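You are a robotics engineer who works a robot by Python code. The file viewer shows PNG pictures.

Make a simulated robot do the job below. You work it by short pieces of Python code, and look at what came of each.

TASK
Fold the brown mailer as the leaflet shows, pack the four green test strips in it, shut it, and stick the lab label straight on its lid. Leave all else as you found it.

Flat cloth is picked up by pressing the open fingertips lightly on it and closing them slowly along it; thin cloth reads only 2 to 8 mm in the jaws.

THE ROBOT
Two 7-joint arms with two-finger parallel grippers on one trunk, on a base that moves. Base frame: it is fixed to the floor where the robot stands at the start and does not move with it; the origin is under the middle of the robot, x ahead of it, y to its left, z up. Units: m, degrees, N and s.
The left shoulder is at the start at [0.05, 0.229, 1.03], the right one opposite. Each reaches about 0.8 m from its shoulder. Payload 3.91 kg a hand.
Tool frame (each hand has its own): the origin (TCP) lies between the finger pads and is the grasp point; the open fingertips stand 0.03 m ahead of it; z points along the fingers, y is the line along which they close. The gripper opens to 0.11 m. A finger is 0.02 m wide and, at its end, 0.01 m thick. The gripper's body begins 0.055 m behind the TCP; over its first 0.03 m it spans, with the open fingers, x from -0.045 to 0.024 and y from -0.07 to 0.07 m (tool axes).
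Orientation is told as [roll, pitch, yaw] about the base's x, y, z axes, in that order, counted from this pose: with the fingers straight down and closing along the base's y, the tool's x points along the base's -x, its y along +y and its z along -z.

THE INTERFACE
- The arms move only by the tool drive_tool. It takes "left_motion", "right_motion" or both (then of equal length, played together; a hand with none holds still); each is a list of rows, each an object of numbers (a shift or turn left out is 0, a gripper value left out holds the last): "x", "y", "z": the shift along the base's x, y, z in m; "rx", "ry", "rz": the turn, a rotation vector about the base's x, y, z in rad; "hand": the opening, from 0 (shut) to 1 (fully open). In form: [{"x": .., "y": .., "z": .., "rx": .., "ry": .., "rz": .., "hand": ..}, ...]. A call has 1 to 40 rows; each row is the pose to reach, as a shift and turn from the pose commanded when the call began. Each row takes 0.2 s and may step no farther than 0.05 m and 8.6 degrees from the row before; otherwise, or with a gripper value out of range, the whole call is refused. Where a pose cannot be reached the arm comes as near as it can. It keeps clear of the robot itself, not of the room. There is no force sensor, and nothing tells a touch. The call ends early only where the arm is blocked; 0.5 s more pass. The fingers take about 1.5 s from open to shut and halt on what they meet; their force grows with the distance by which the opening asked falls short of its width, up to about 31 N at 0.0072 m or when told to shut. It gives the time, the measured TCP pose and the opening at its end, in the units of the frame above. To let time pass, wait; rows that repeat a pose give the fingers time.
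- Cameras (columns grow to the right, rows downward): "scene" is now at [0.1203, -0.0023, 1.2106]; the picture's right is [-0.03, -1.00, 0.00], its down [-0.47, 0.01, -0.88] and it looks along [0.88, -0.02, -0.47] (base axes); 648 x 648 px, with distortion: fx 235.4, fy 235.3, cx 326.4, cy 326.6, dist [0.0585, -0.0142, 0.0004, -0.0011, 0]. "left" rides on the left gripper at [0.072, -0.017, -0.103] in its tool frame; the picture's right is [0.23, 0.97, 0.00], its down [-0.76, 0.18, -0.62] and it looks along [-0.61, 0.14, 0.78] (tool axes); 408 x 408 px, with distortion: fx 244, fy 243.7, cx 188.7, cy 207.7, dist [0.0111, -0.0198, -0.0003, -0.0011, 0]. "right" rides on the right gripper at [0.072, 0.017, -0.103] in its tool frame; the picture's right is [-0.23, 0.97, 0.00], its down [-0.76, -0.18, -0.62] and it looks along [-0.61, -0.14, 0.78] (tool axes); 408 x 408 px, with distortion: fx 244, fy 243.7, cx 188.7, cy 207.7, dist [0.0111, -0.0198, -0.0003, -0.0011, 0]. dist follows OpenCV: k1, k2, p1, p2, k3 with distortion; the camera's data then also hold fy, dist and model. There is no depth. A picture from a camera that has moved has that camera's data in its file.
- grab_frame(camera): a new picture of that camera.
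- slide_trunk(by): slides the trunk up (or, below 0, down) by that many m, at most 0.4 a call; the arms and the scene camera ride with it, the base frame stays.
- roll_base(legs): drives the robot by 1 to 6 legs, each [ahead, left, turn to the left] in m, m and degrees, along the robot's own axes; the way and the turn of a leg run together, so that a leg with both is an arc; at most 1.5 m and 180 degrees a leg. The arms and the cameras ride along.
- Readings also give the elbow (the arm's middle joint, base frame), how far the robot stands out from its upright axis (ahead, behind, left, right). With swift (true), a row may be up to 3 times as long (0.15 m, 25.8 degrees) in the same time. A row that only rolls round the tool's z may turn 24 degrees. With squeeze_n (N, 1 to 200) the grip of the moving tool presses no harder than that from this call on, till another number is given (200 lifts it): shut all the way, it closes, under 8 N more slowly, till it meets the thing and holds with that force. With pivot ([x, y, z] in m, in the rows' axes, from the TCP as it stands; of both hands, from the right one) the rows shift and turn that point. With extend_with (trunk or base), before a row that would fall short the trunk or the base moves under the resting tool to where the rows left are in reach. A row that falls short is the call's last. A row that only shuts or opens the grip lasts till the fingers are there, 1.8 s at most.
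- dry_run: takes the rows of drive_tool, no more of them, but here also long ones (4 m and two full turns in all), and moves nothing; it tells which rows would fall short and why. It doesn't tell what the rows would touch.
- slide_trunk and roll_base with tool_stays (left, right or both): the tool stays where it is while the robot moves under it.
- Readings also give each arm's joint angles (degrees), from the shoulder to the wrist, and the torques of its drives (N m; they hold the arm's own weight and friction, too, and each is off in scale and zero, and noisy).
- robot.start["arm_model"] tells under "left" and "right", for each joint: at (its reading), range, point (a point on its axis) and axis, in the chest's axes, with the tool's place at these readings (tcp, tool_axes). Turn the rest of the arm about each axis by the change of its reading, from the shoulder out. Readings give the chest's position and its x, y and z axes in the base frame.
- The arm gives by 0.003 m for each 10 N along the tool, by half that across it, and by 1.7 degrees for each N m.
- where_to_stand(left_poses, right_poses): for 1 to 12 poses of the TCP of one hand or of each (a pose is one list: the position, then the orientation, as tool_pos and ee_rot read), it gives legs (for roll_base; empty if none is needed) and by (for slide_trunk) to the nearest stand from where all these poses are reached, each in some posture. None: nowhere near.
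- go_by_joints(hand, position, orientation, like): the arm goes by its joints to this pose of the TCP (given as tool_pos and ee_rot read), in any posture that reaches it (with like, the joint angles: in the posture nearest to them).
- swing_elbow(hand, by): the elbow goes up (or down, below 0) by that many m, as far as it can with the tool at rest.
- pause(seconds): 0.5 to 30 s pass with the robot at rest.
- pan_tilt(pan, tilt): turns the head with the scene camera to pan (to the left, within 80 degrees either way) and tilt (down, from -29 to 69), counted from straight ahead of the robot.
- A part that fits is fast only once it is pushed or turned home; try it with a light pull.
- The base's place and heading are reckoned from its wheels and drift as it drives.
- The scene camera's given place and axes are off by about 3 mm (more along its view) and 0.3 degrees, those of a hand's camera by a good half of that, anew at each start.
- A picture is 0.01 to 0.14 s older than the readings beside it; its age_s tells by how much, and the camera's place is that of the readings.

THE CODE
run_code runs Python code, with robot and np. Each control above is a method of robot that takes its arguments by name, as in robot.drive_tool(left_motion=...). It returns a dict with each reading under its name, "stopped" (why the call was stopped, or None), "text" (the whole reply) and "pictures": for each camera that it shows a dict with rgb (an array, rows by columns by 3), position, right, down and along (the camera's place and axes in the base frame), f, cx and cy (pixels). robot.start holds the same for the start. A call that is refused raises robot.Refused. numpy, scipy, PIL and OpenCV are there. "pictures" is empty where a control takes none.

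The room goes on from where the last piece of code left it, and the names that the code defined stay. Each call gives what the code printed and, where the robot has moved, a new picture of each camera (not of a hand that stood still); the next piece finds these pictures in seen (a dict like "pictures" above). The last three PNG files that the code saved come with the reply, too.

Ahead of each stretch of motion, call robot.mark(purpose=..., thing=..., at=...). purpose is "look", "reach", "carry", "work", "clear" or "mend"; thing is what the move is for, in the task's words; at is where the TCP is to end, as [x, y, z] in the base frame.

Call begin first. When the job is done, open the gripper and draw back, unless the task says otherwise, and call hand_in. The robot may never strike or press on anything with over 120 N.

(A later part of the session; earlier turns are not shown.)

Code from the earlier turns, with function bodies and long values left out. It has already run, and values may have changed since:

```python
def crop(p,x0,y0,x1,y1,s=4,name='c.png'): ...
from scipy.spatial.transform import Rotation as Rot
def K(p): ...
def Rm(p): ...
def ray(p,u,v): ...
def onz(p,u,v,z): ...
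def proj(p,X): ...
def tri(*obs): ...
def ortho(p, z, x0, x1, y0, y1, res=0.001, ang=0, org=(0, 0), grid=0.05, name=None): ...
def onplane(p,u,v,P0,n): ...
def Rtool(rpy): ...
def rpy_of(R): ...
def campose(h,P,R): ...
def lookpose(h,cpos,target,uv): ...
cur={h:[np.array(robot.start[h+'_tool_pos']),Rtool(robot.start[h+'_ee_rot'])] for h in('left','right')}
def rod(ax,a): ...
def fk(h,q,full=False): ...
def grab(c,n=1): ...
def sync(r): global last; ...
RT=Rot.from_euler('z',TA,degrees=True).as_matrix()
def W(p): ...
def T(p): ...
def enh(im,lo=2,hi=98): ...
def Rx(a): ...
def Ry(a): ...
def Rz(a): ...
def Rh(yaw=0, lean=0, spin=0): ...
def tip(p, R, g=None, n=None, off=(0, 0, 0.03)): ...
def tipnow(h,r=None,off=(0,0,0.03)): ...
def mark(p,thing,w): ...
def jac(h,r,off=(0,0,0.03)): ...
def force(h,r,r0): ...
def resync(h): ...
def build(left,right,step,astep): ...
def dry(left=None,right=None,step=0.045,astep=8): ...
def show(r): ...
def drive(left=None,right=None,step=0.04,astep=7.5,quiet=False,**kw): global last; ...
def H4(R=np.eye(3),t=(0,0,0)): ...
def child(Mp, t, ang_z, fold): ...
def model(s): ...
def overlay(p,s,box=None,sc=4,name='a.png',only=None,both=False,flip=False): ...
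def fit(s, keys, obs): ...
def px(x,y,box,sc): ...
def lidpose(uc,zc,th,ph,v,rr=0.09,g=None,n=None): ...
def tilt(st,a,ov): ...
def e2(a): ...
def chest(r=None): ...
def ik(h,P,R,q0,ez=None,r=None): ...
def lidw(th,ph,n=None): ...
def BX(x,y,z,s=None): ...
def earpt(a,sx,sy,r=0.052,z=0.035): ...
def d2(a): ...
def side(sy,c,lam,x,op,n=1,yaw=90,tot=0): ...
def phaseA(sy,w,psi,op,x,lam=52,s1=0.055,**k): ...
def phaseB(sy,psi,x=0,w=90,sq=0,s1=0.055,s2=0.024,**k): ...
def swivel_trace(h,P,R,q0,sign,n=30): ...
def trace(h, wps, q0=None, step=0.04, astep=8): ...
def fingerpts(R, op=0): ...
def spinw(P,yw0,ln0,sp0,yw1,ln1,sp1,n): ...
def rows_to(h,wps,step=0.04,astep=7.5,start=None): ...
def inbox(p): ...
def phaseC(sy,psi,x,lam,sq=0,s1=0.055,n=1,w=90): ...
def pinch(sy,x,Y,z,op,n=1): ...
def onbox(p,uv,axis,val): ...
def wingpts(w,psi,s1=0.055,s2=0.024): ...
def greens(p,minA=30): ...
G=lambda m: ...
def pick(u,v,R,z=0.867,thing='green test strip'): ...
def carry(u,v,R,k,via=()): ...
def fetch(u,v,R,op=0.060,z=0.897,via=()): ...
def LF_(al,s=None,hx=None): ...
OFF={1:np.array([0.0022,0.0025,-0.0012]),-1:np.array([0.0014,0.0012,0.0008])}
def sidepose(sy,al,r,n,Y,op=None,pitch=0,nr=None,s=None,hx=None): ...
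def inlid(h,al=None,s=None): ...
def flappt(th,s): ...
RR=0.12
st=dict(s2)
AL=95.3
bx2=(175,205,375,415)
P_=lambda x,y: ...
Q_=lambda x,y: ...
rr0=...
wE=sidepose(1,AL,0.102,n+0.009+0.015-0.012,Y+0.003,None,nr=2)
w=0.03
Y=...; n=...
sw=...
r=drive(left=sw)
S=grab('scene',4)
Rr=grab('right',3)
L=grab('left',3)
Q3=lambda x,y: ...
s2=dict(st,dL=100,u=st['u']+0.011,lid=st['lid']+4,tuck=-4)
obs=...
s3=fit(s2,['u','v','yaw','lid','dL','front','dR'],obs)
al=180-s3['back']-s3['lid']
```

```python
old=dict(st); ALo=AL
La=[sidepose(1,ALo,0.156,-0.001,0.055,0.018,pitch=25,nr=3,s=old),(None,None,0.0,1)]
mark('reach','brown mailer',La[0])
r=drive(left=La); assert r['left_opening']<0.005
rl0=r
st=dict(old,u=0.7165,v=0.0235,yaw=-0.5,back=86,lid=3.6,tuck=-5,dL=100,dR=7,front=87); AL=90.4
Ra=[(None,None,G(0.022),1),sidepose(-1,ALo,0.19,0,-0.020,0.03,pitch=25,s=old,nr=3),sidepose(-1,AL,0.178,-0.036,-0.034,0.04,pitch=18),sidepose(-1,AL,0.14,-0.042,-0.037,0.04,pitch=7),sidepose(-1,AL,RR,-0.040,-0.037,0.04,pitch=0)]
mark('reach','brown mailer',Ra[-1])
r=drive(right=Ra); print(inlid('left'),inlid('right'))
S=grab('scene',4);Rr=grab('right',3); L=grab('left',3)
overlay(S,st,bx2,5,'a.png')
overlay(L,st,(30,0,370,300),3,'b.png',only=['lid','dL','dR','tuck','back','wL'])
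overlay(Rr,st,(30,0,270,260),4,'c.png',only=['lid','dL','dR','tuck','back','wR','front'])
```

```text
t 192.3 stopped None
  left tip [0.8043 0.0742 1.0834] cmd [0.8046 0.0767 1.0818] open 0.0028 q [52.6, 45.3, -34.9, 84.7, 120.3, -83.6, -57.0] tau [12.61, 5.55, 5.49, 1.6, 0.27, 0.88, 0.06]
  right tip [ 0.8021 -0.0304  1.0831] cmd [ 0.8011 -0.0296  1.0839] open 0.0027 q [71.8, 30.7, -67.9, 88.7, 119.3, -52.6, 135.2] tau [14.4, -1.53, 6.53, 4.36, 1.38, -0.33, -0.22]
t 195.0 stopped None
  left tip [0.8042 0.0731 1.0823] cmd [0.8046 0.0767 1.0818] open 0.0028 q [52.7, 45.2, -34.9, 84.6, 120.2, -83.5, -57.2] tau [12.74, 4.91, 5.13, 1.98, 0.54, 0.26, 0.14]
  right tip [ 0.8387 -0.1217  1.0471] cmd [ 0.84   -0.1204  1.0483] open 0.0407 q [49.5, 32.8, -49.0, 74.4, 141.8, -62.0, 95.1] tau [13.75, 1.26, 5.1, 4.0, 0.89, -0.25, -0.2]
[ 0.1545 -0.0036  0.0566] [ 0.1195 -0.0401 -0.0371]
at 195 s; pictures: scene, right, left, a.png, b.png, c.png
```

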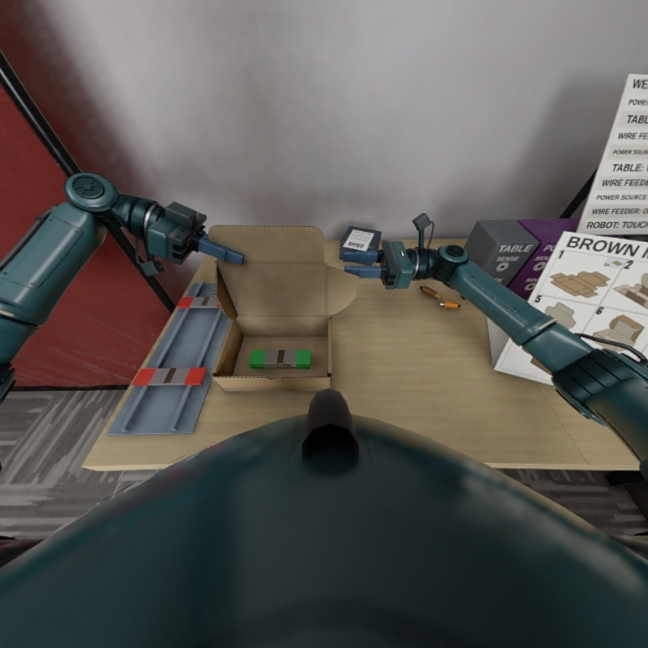

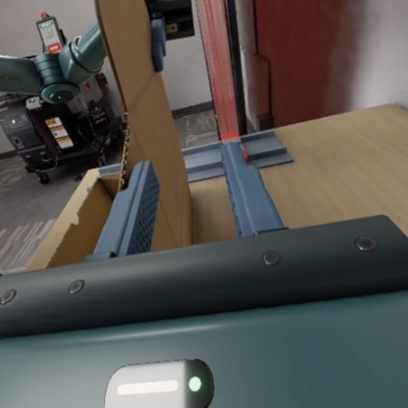

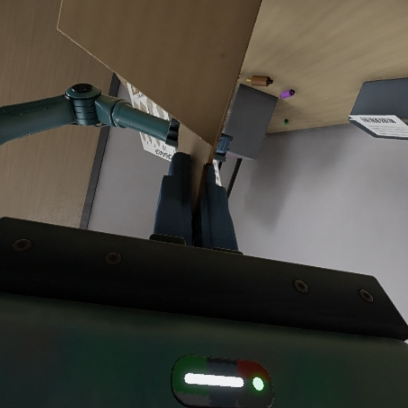

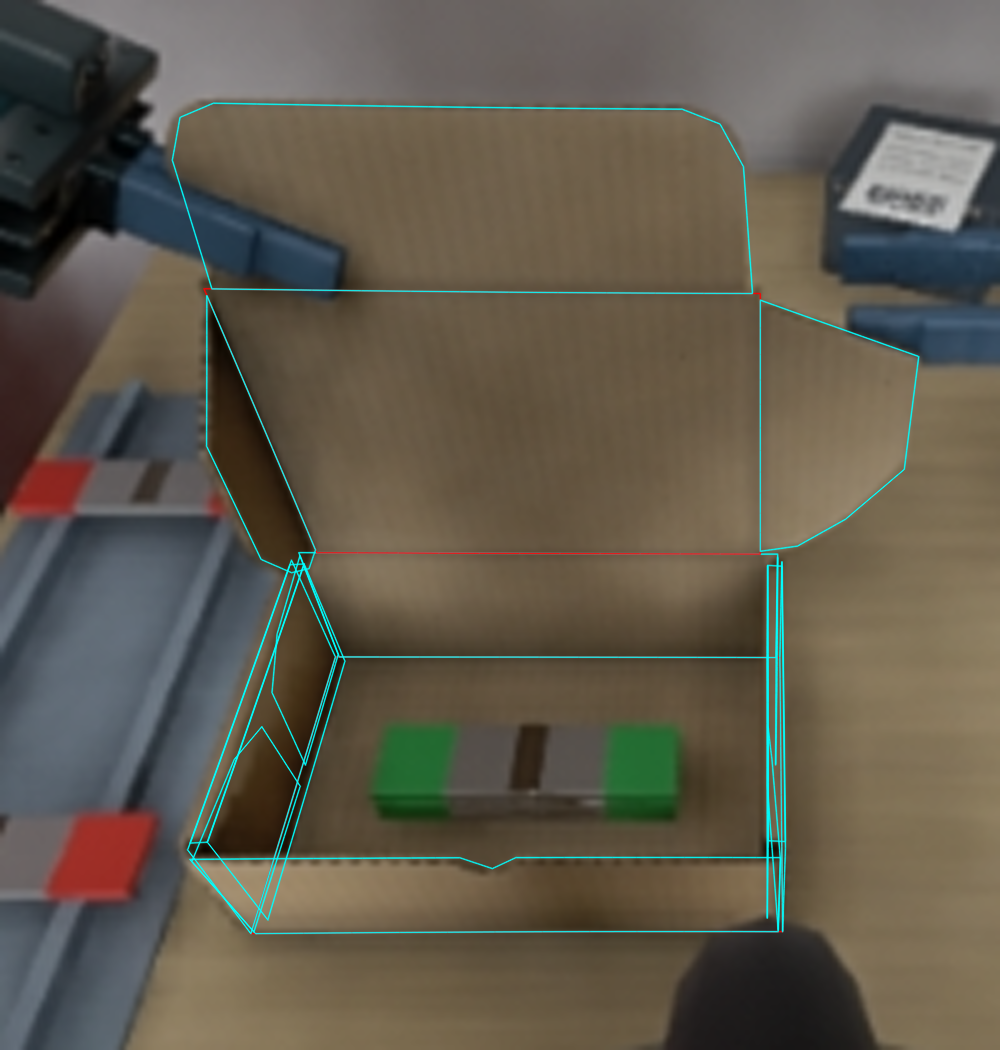

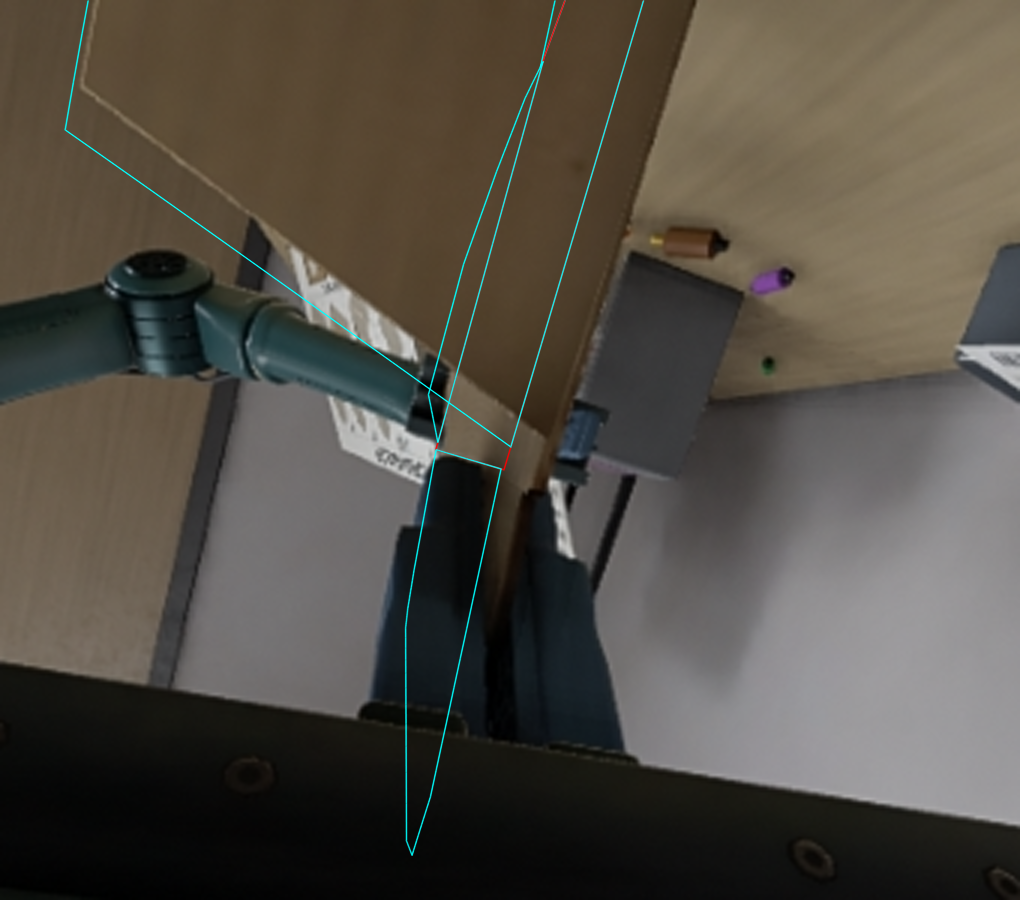

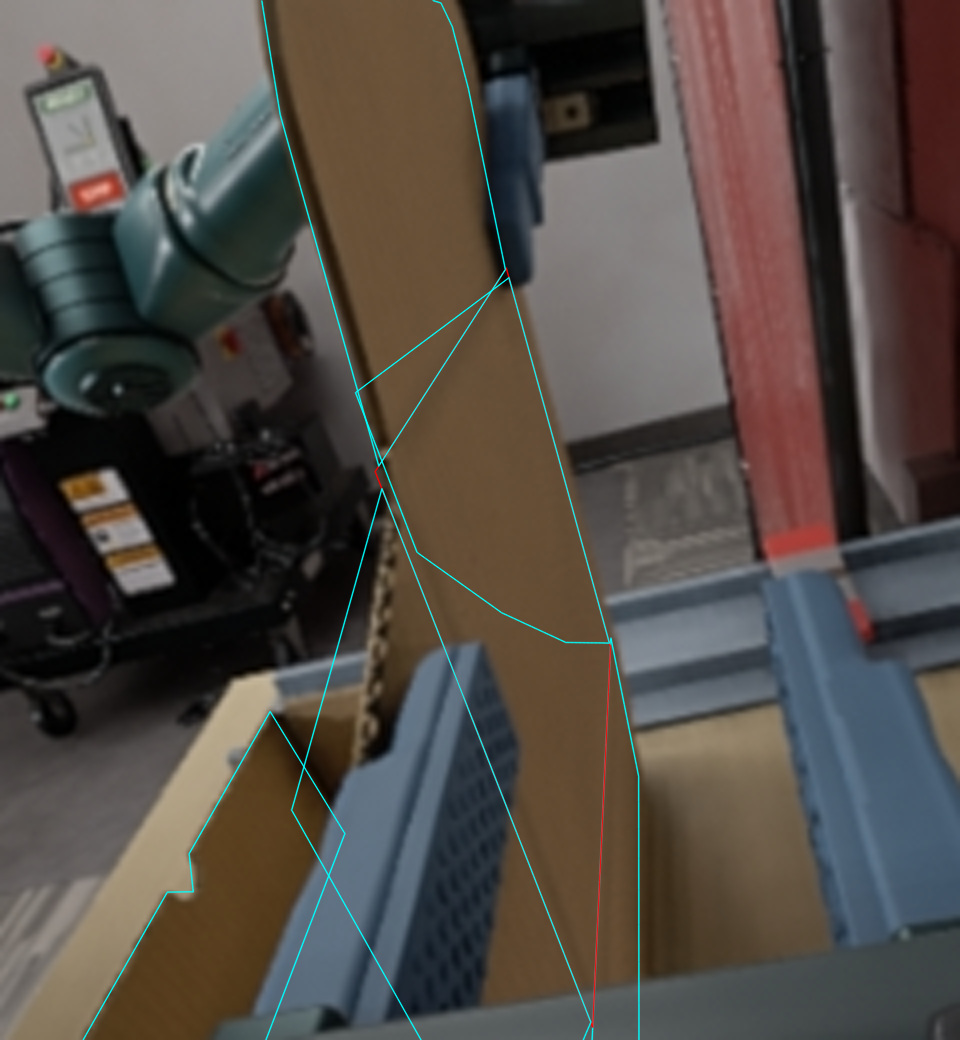

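```python
AL=91.2; st['lid']=2.8; st['tuck']=-4; st['dR']=3
Mo=lambda th: min(th,24)/24*0.17+0.001*max(th-24,0)
sw=[]
for th in (5,21,38,55,72,88):
    n,Y=flappt(th,0.038); F_=Mo(th)/0.038; t=np.radians(th)
    sw.append(sidepose(-1,AL,RR,n-0.009-0.02+0.0014*F_*np.cos(t),Y+0.001*F_*np.sin(t),None,nr=1))
for th,w,wa in ((102,0.035,0.035),(116,0.031,0.031),(128,0.026,0.0265),(140,0.0165,0.0205)):
    n,Y=flappt(th,0.028); F_=Mo(th)/0.028; t=np.radians(th)
    sw.append(sidepose(-1,AL,RR,n-wa/2,Y+0.0008*F_*np.sin(t),w,nr=1))
mark('work','brown mailer',sw[-1])
r=drive(right=sw); print(inlid('left'),inlid('right'),force('left',r,rl0))
S=grab('scene',4);Rr=grab('right',3); L=grab('left',3)
st['dR']=140
overlay(S,st,bx2,5,'a.png')
overlay(Rr,st,(30,0,330,260),4,'c.png',only=['lid','dL','dR','tuck','back','wR','front'])
```

```text
t 197.4 stopped None
  left tip [0.8037 0.0776 1.0827] cmd [0.8046 0.0767 1.0818] open 0.0028 q [52.6, 45.5, -34.7, 84.3, 120.4, -83.8, -57.4] tau [13.4, 1.68, 4.53, 3.8, 1.22, 0.93, 0.11]
  right tip [ 0.7939 -0.0639  1.0496] cmd [ 0.7935 -0.0571  1.0488] open 0.0181 q [45.7, 32.3, -51.6, 87.8, 137.0, -49.6, 100.9] tau [12.02, -3.98, 3.24, 5.98, 0.7, -0.35, -0.29]
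[ 0.1549 -0.001   0.0521] [0.1217 0.0069 0.0203] [-1.4 -8.6  1.4]
at 197 s; pictures: scene, right, left, a.png, c.png
```

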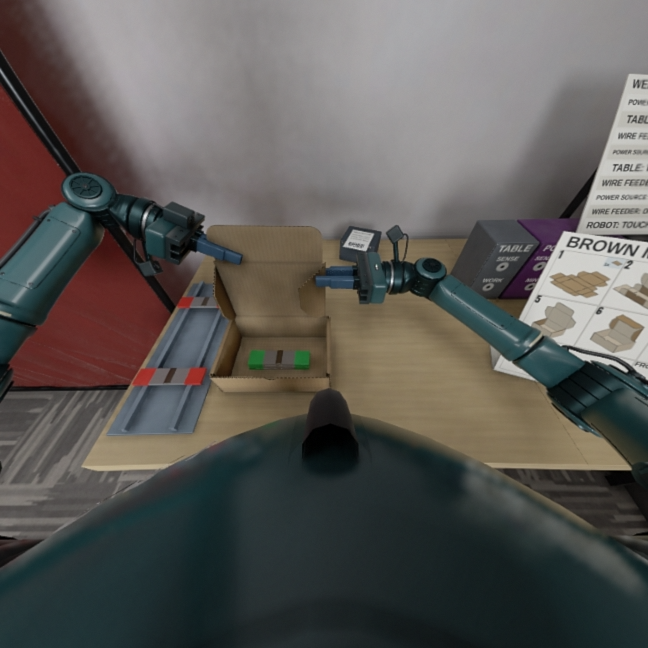

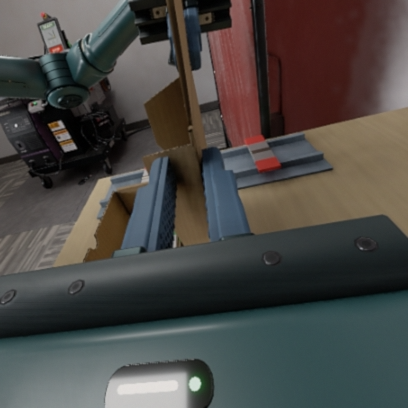

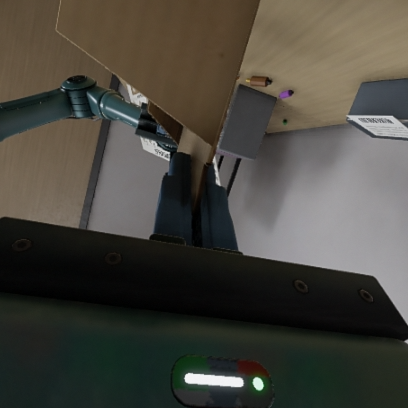

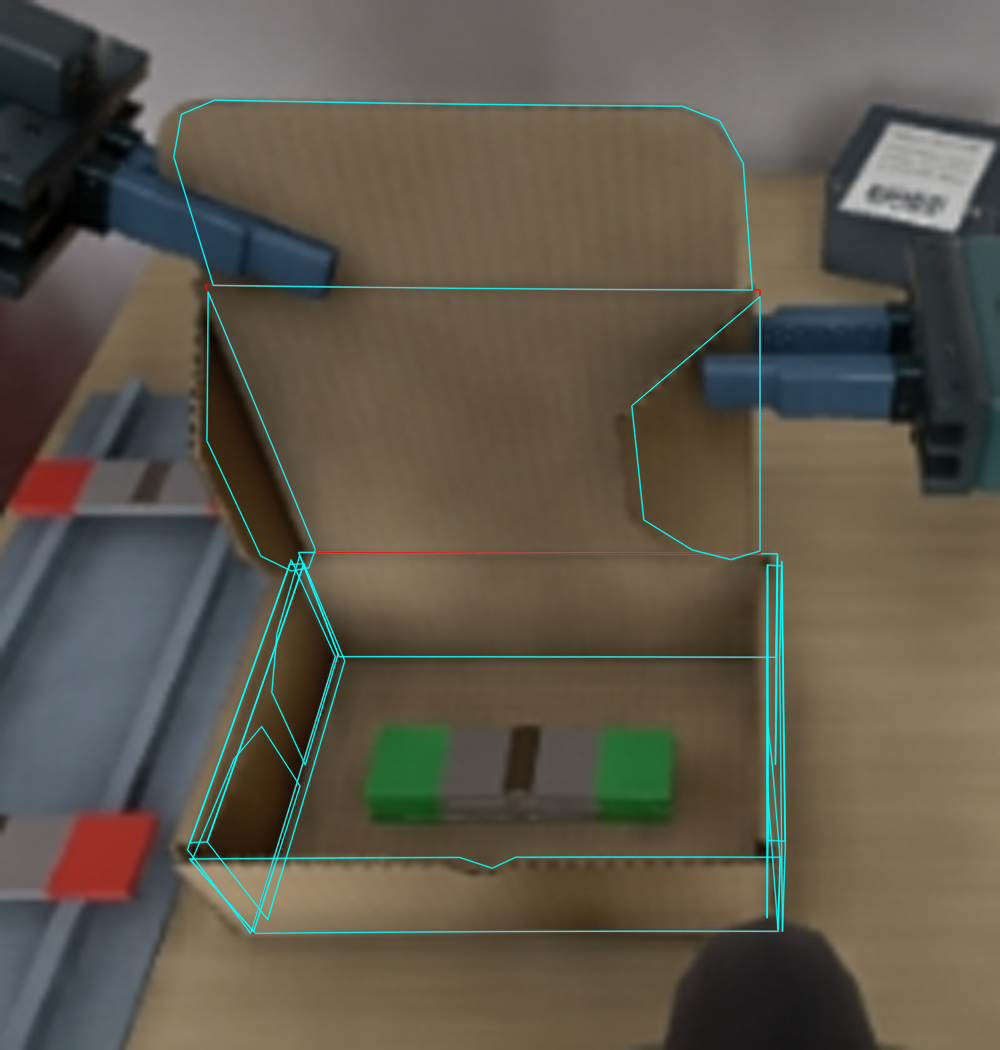

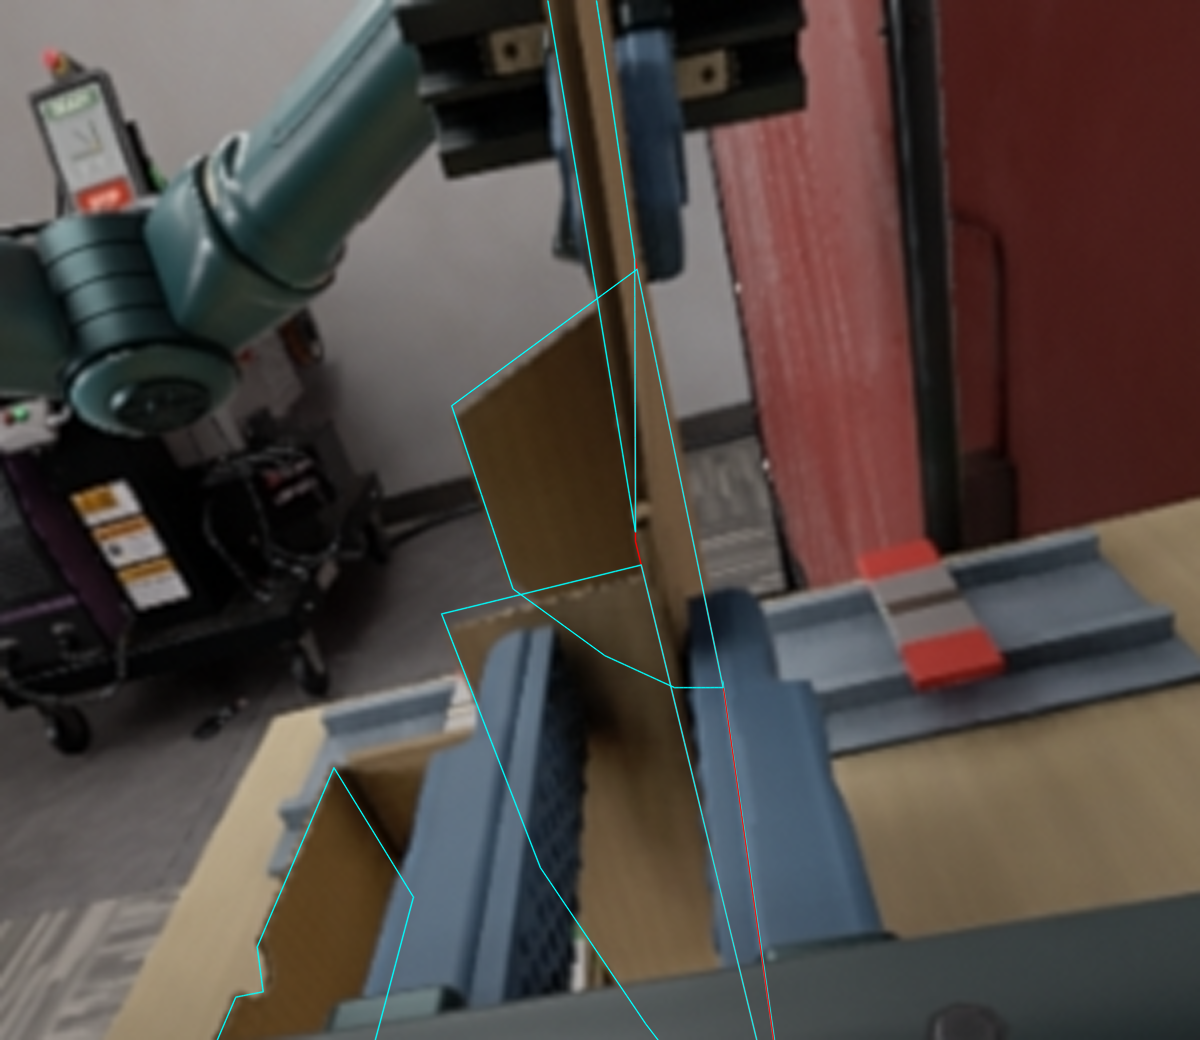

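```python
wq=sidepose(-1,AL,RR+0.001,0.0075,0.018,0.011,nr=2)
mark('work','brown mailer',wq)
r=drive(right=[(None,None,G(0.011),1),wq]); print(inlid('left'),inlid('right'),force('left',r,rl0))
Rr=grab('right',3)
overlay(Rr,st,(30,0,330,260),4,'c.png',only=['lid','dL','dR','tuck','back','wR','front'])
S=grab('scene',4);overlay(S,st,bx2,5,'a.png')
```

```text
t 198.9 stopped None
  left tip [0.8043 0.0743 1.0833] cmd [0.8046 0.0767 1.0818] open 0.0028 q [52.9, 45.2, -34.9, 84.2, 120.3, -84.1, -57.5] tau [13.05, 3.17, 4.68, 2.56, 0.84, 0.46, 0.28]
  right tip [ 0.7919 -0.0648  1.0493] cmd [ 0.7947 -0.065   1.0497] open 0.0168 q [45.6, 32.5, -51.4, 87.9, 137.2, -50.4, 100.9] tau [14.25, 0.75, 6.96, 3.78, 1.24, 0.43, -0.2]
[ 0.1556 -0.0016  0.0554] [0.1213 0.0089 0.0194] [-1.1 -4.9  0.5]
at 199 s; pictures: scene, right, c.png, a.png
```

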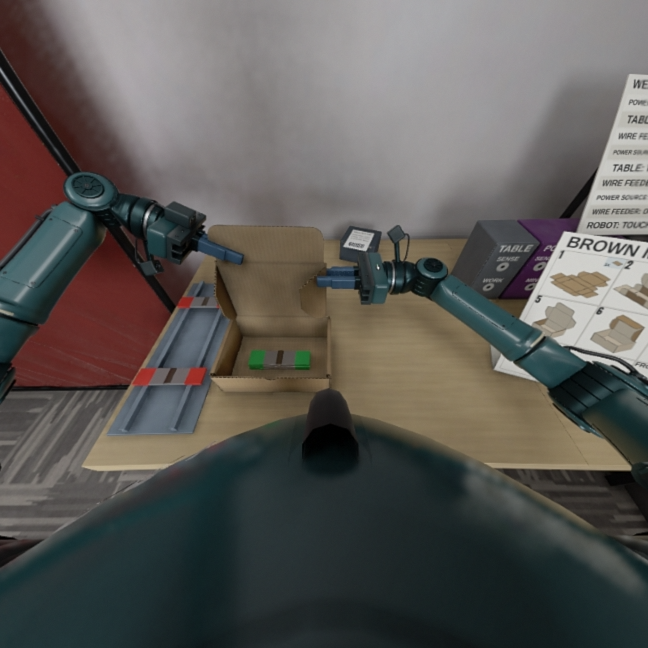

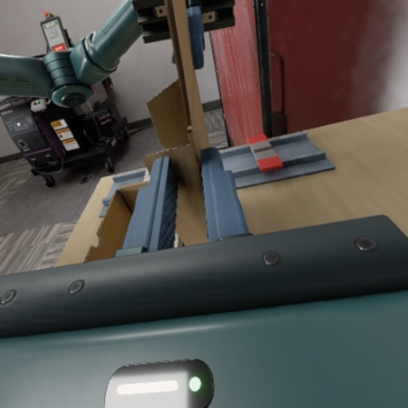

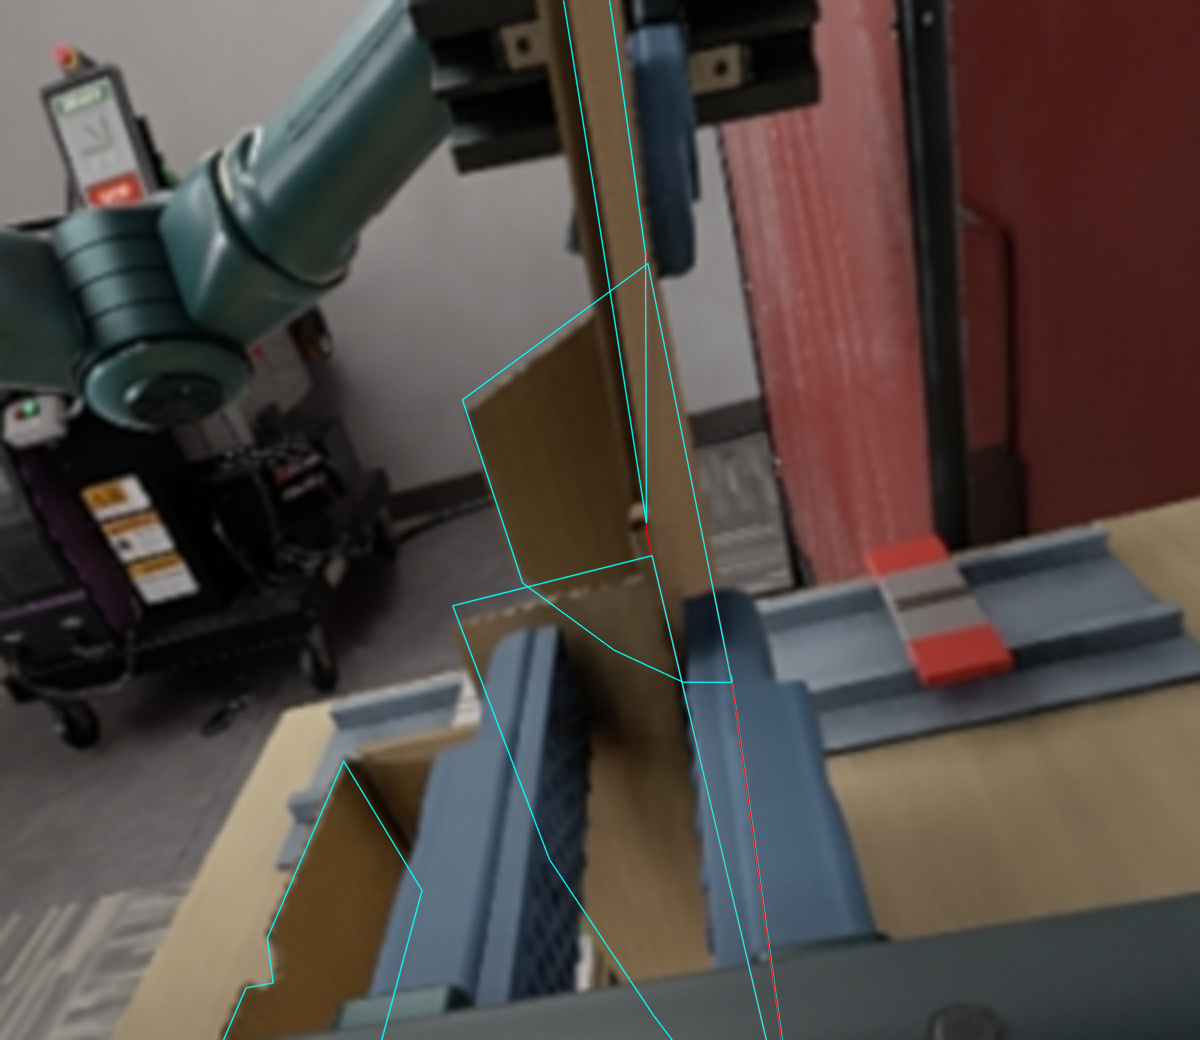

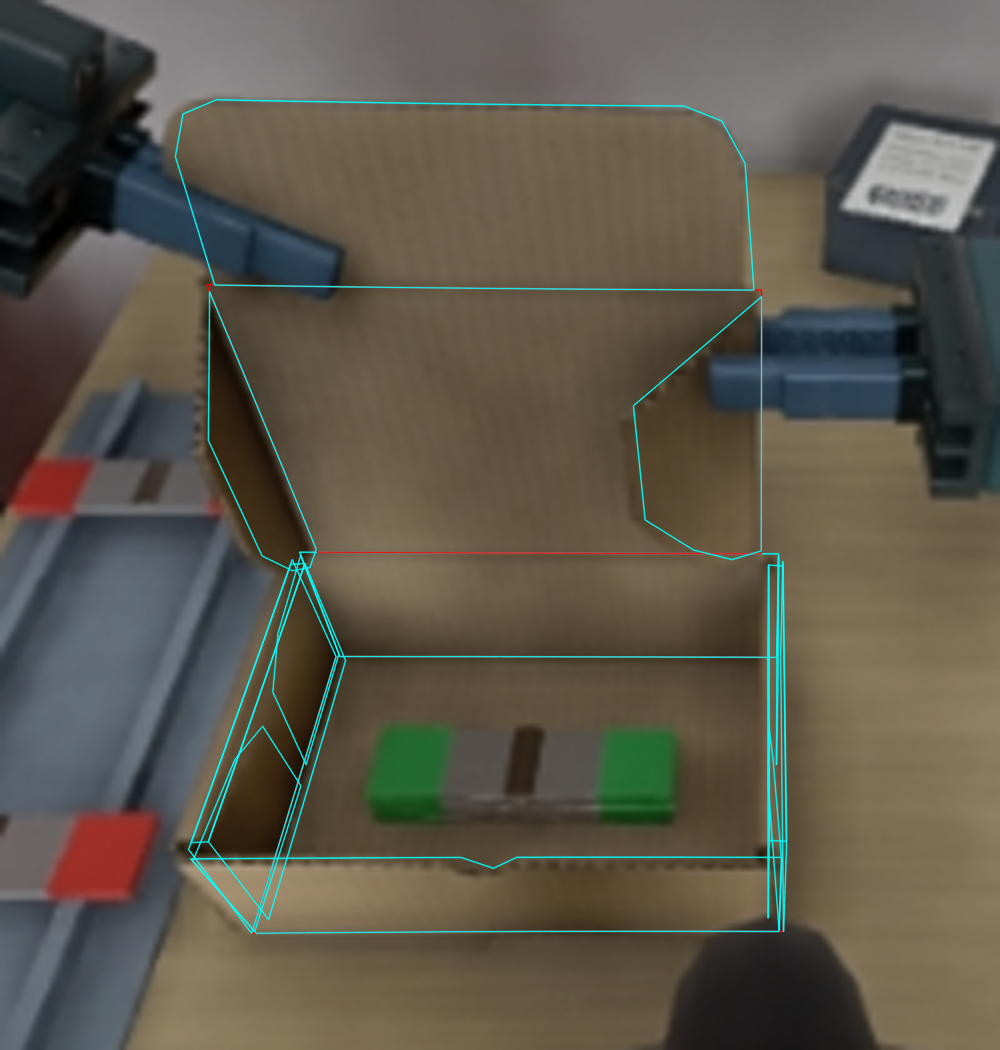

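```python
st['u']-=0.001; st['v']+=0.002; st['yaw']=-0.8
H0,rh0,nh0,yh0=LF_(AL)
Rbase=(cur['right'][0].copy(),cur['right'][1].copy())
def Rarc(al,op=None,nr=1,dY=0,dn=0):
    # the right hand's present commanded pose, turned about the lid's hinge
    ax=RT@yh0; Q=Rot.from_rotvec(ax*np.radians(al-AL)).as_matrix(); Hb=W(H0)
    _,rh,nh,yh=LF_(al)
    w=sidepose(-1,al,0.12,0,0,op,nr=nr)
    return (Hb+Q@(Rbase[0]-Hb)+RT@(dY*yh+dn*nh),Q@Rbase[1])+tuple(w[2:])
wL=0.028
def Ltuck(al,th,lam,ff=0,nr=1,y=-0.075,s1=0.056,op=None):
    H,rh,nh,yh=LF_(al); Rb=Rz(st['yaw']); ps=np.radians(al-th); l=np.radians(lam)
    t=Rb@np.array([-np.cos(ps),0,np.sin(ps)]); m=Rb@np.array([np.sin(ps),0,np.cos(ps)]); c=Rb@np.array([np.cos(l),0,np.sin(l)])
    late=(al-th)<-lam
    p=H+0.148*rh+(s1-0.009*late)*t+(0.0013-ff)*m+y*yh-(wL/2+0.009*late)*c
    return tip(p+OFF[1]*np.array([1,0,1]),Rb@Ry(-lam)@Rh(-90,0),None if op is None else G(op),nr)
print(T(Rarc(60)[0]),T(sidepose(-1,60,0.121,0.0075,0.018)[0]))
La=[(None,None,G(wL),1),sidepose(1,AL,0.185,0,0.06,None,pitch=42),sidepose(1,AL,0.20,0.003,0.11,None,pitch=66),Ltuck(AL,0,3,ff=-0.004,nr=None)]
seq=[(90,12,4,.003),(88,26,5,.005),(85,40,6,.006),(82,54,8,.006),(78,68,10,.006),(74,80,12,.006),(70,90,14,.006),(65,97,16,.006),(59,101,18,.007),(52,102,20,.007),(45,102,21,.007),(38,102,22,.007),(33,102,22,.007)]
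Lf=[Ltuck(a,t,l,f) for a,t,l,f in seq]; Rf=[Rarc(a) for a,t,l,f in seq]
dry(left=La+Lf+[Ltuck(20,102,22,.007,nr=2)])
dry(right=Rf+[Rarc(20,nr=2),Rarc(20,dY=-0.05,nr=2)])
for t_ in trace('left',La[1:]+Lf)[::3]: print(t_)
```

```text
[ 0.7315 -0.0941  1.0311] [ 0.7308 -0.0925  1.0297]
27 every row is in reach
17 every row is in reach
(array([ 57.,  46., -37.,  86., 117., -86., -54.]), np.float64(0.0), array([0.55, 0.36, 1.09]))
(array([ 70.,  42., -44.,  88., 106., -93., -45.]), np.float64(0.0), array([0.58, 0.34, 1.13]))
(array([  82.,   32.,  -54.,   87.,   97., -103.,  -34.]), np.float64(0.0), array([0.62, 0.3 , 1.17]))
(array([  91.,   18.,  -64.,   82.,   88., -110.,  -26.]), np.float64(0.0), array([0.65, 0.22, 1.21]))
(array([  92.,   16.,  -66.,   93.,   88., -113.,  -15.]), np.float64(0.0), array([0.66, 0.21, 1.22]))
(array([  86.,   20.,  -69.,  112.,   83., -110.,   -2.]), np.float64(0.0), array([0.65, 0.23, 1.19]))
(array([  82.,   21.,  -75.,  122.,   73., -106.,    5.]), np.float64(0.0), array([0.65, 0.24, 1.16]))
(array([  77.,   21.,  -82.,  130.,   62., -105.,   12.]), np.float64(0.0), array([0.64, 0.24, 1.14]))
at 199 s; pictures: scene
```

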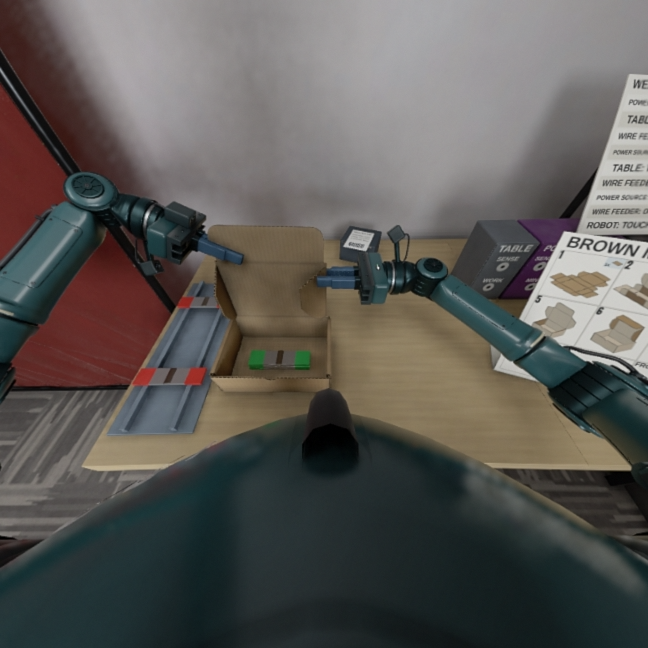

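```python
mark('reach','brown mailer',La[-1])
r=drive(left=La); rT0=r; print(inlid('left'),inlid('right'))
st['tuck']=0
S=grab('scene',4);Rr=grab('right',3); L=grab('left',3)
overlay(Rr,st,(30,0,330,260),4,'c.png',only=['lid','dL','dR','tuck','back','wR','front'])
overlay(L,st,(0,0,408,280),3,'b.png',only=['lid','dL','dR','tuck','back','wL','front'])
overlay(S,st,bx2,5,'a.png')
```

```text
t 202.2 stopped None
  left tip [ 0.7913 -0.0511  1.131 ] cmd [ 0.7948 -0.0506  1.1297] open 0.0287 q [102.8, 15.0, -79.7, 79.5, 97.0, -104.0, -24.1] tau [14.3, 0.02, 5.28, -0.97, -0.23, -0.03, -0.02]
  right tip [ 0.7934 -0.0655  1.0487] cmd [ 0.7947 -0.065   1.0497] open 0.0167 q [46.7, 33.2, -52.4, 88.3, 137.8, -49.8, 101.3] tau [14.09, 0.48, 7.62, 4.89, 1.53, 0.33, -0.46]
[0.2031 0.0099 0.1825] [0.1208 0.0059 0.0171]
at 202 s; pictures: scene, right, left, c.png, b.png, a.png
```

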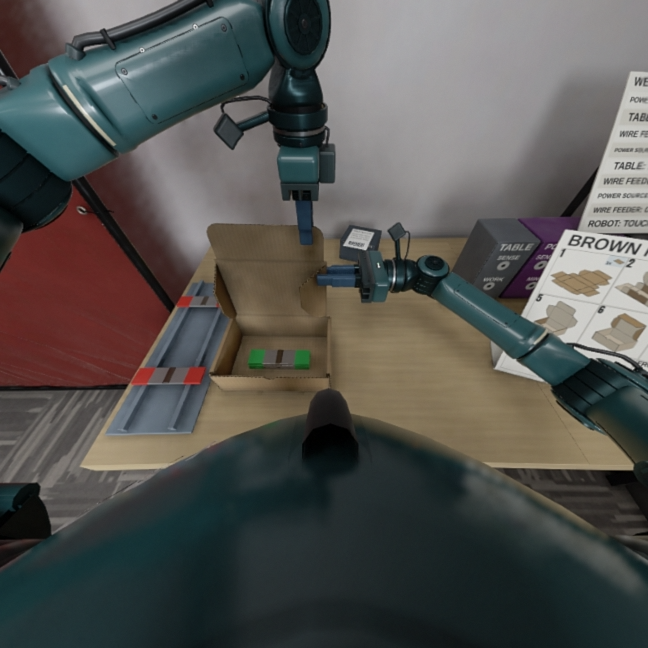

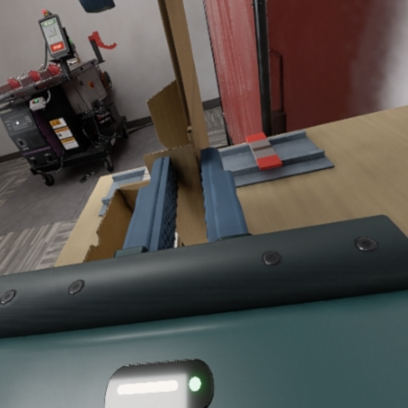

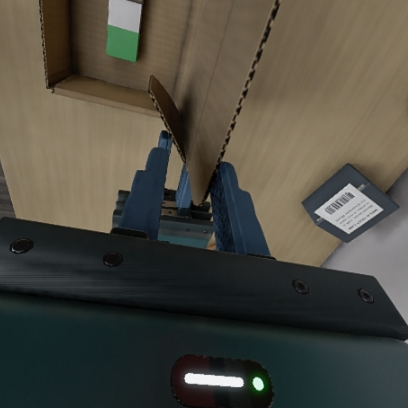

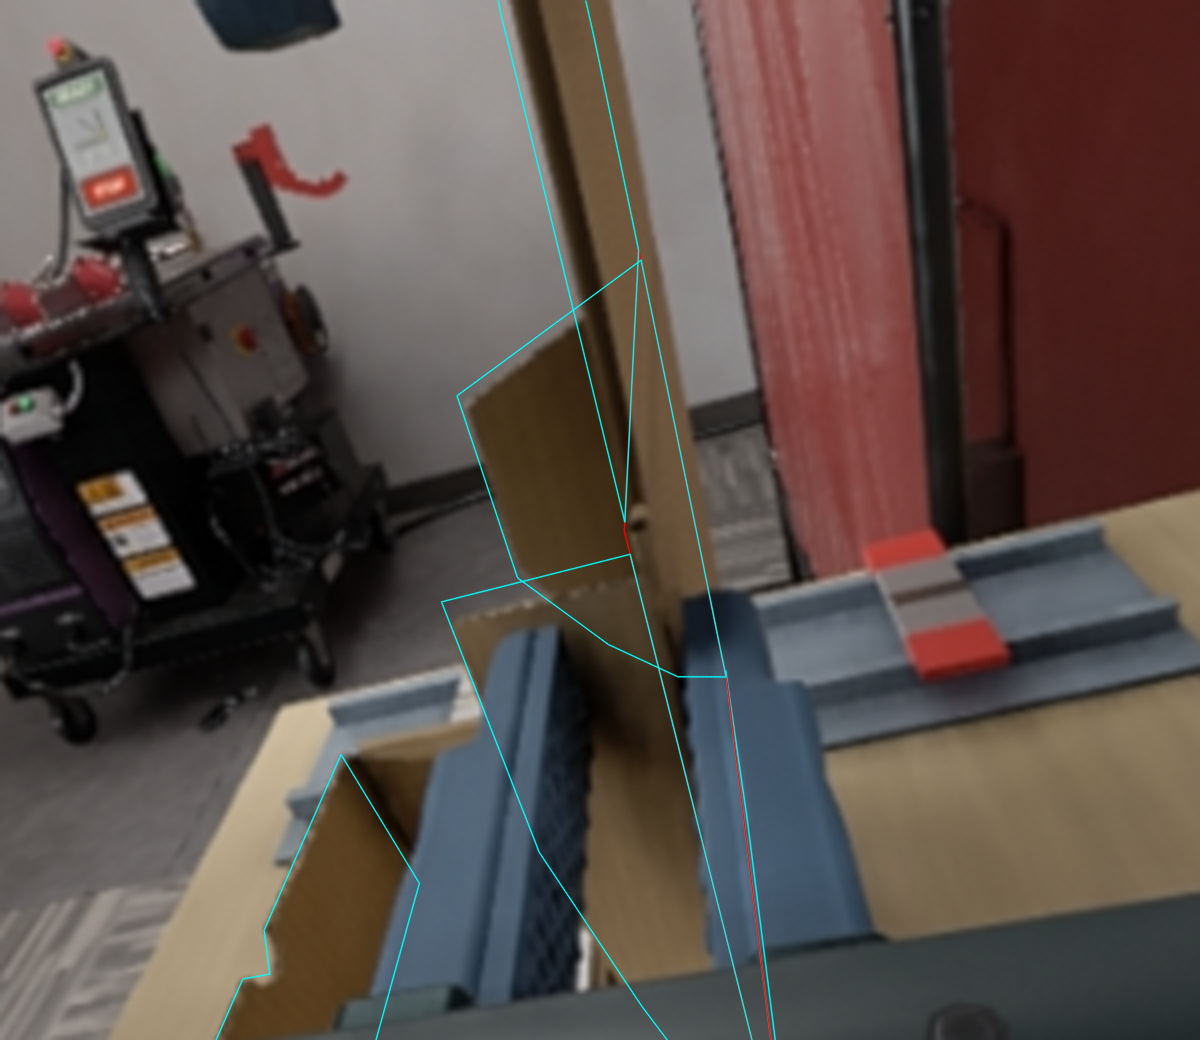

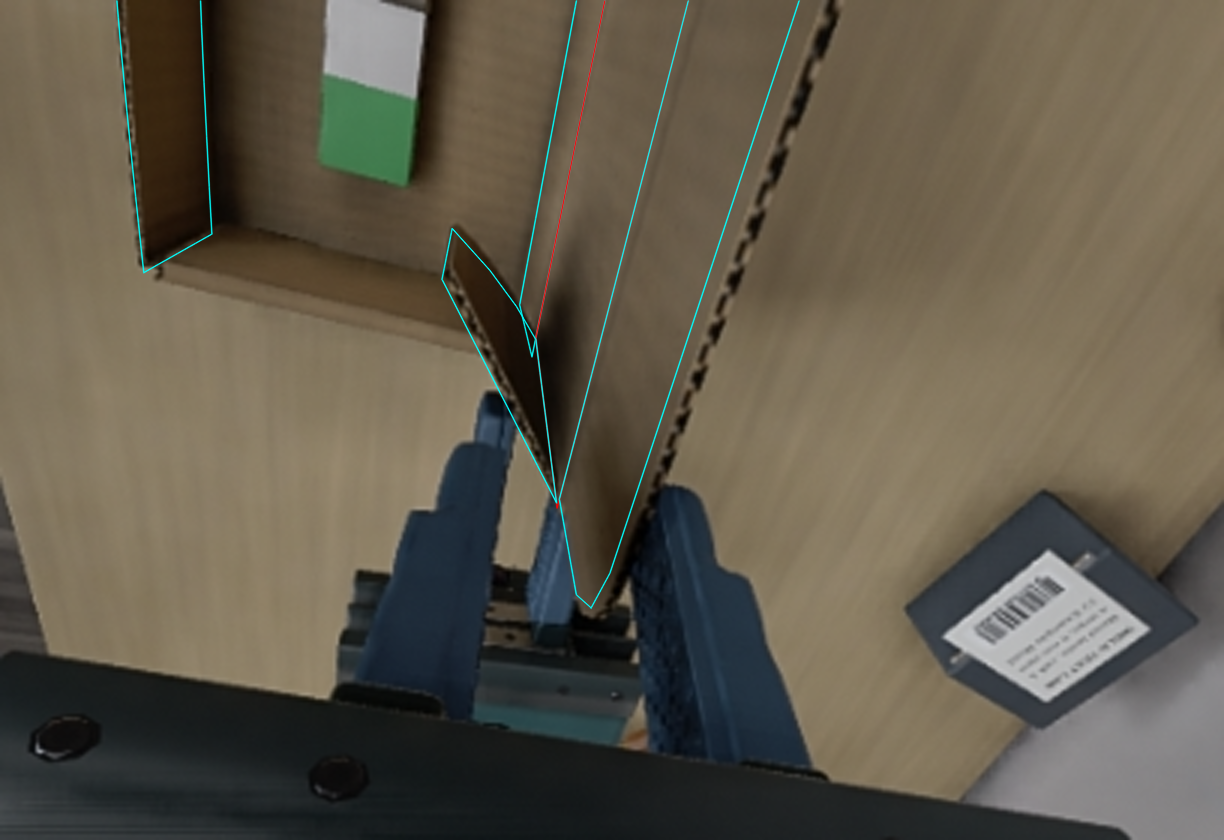

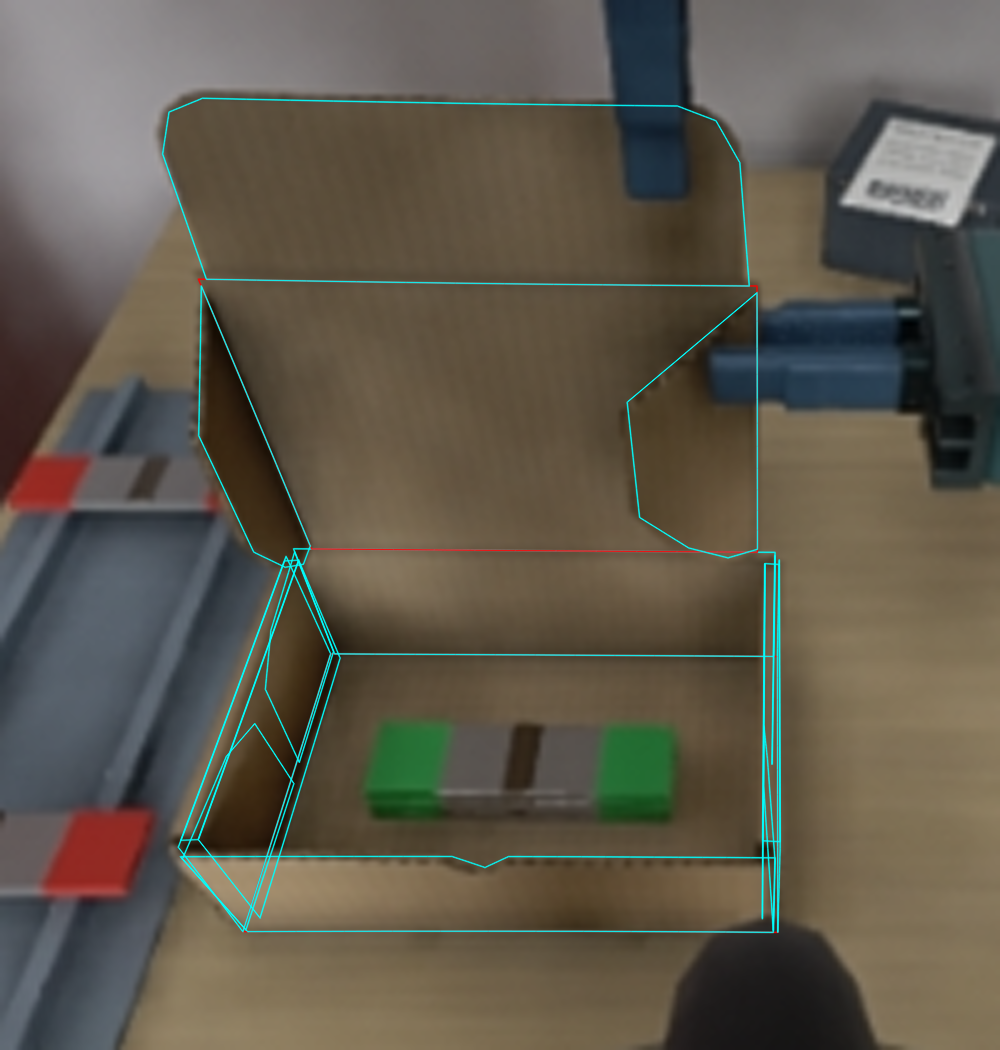

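```python
LL2,SL2=L,S
mark('work','brown mailer',Lf[8])
r=drive(left=Lf[:9],right=Rf[:9])
def look(al,th,**kw):
    global S,Rr,L
    s=dict(st,**kw); s['lid']=180-al-s['back']; s['tuck']=th
    S=grab('scene',4);Rr=grab('right',3); L=grab('left',3)
    overlay(Rr,s,(0,0,408,280),3,'c.png',only=['lid','dL','dR','tuck','back','wR','front'])
    overlay(L,s,(0,0,408,280),3,'b.png',only=['lid','dL','dR','tuck','back','wL','front'])
    overlay(S,s,(175,230,375,420),5,'a.png',only=['lid','dL','dR','tuck','back','wL','wR','front'])
    return s
s2=look(59,101)
print(inlid('left',59),inlid('right',59),force('left',r,rT0),force('right',r,rT0))
```

```text
t 204.5 stopped None
  left tip [ 0.6677 -0.0499  1.0126] cmd [ 0.67   -0.0488  1.0107] open 0.0286 q [97.6, 22.6, -92.3, 125.7, 77.9, -90.5, 12.6] tau [9.59, -0.3, 4.09, -0.96, -0.14, 0.33, -0.06]
  right tip [ 0.7296 -0.065   1.0285] cmd [ 0.73   -0.0641  1.0299] open 0.0164 q [33.7, 36.4, -46.4, 102.3, 128.6, -46.0, 73.2] tau [12.01, -0.12, 6.64, 7.04, 1.56, 0.27, -0.42]
[0.1392 0.0671 0.183 ] [0.1209 0.0057 0.0167] [  1.2  -3.4 -11.1] [-5.1 -0.  -0.4]
at 204 s; pictures: scene, right, left, c.png, b.png, a.png
```

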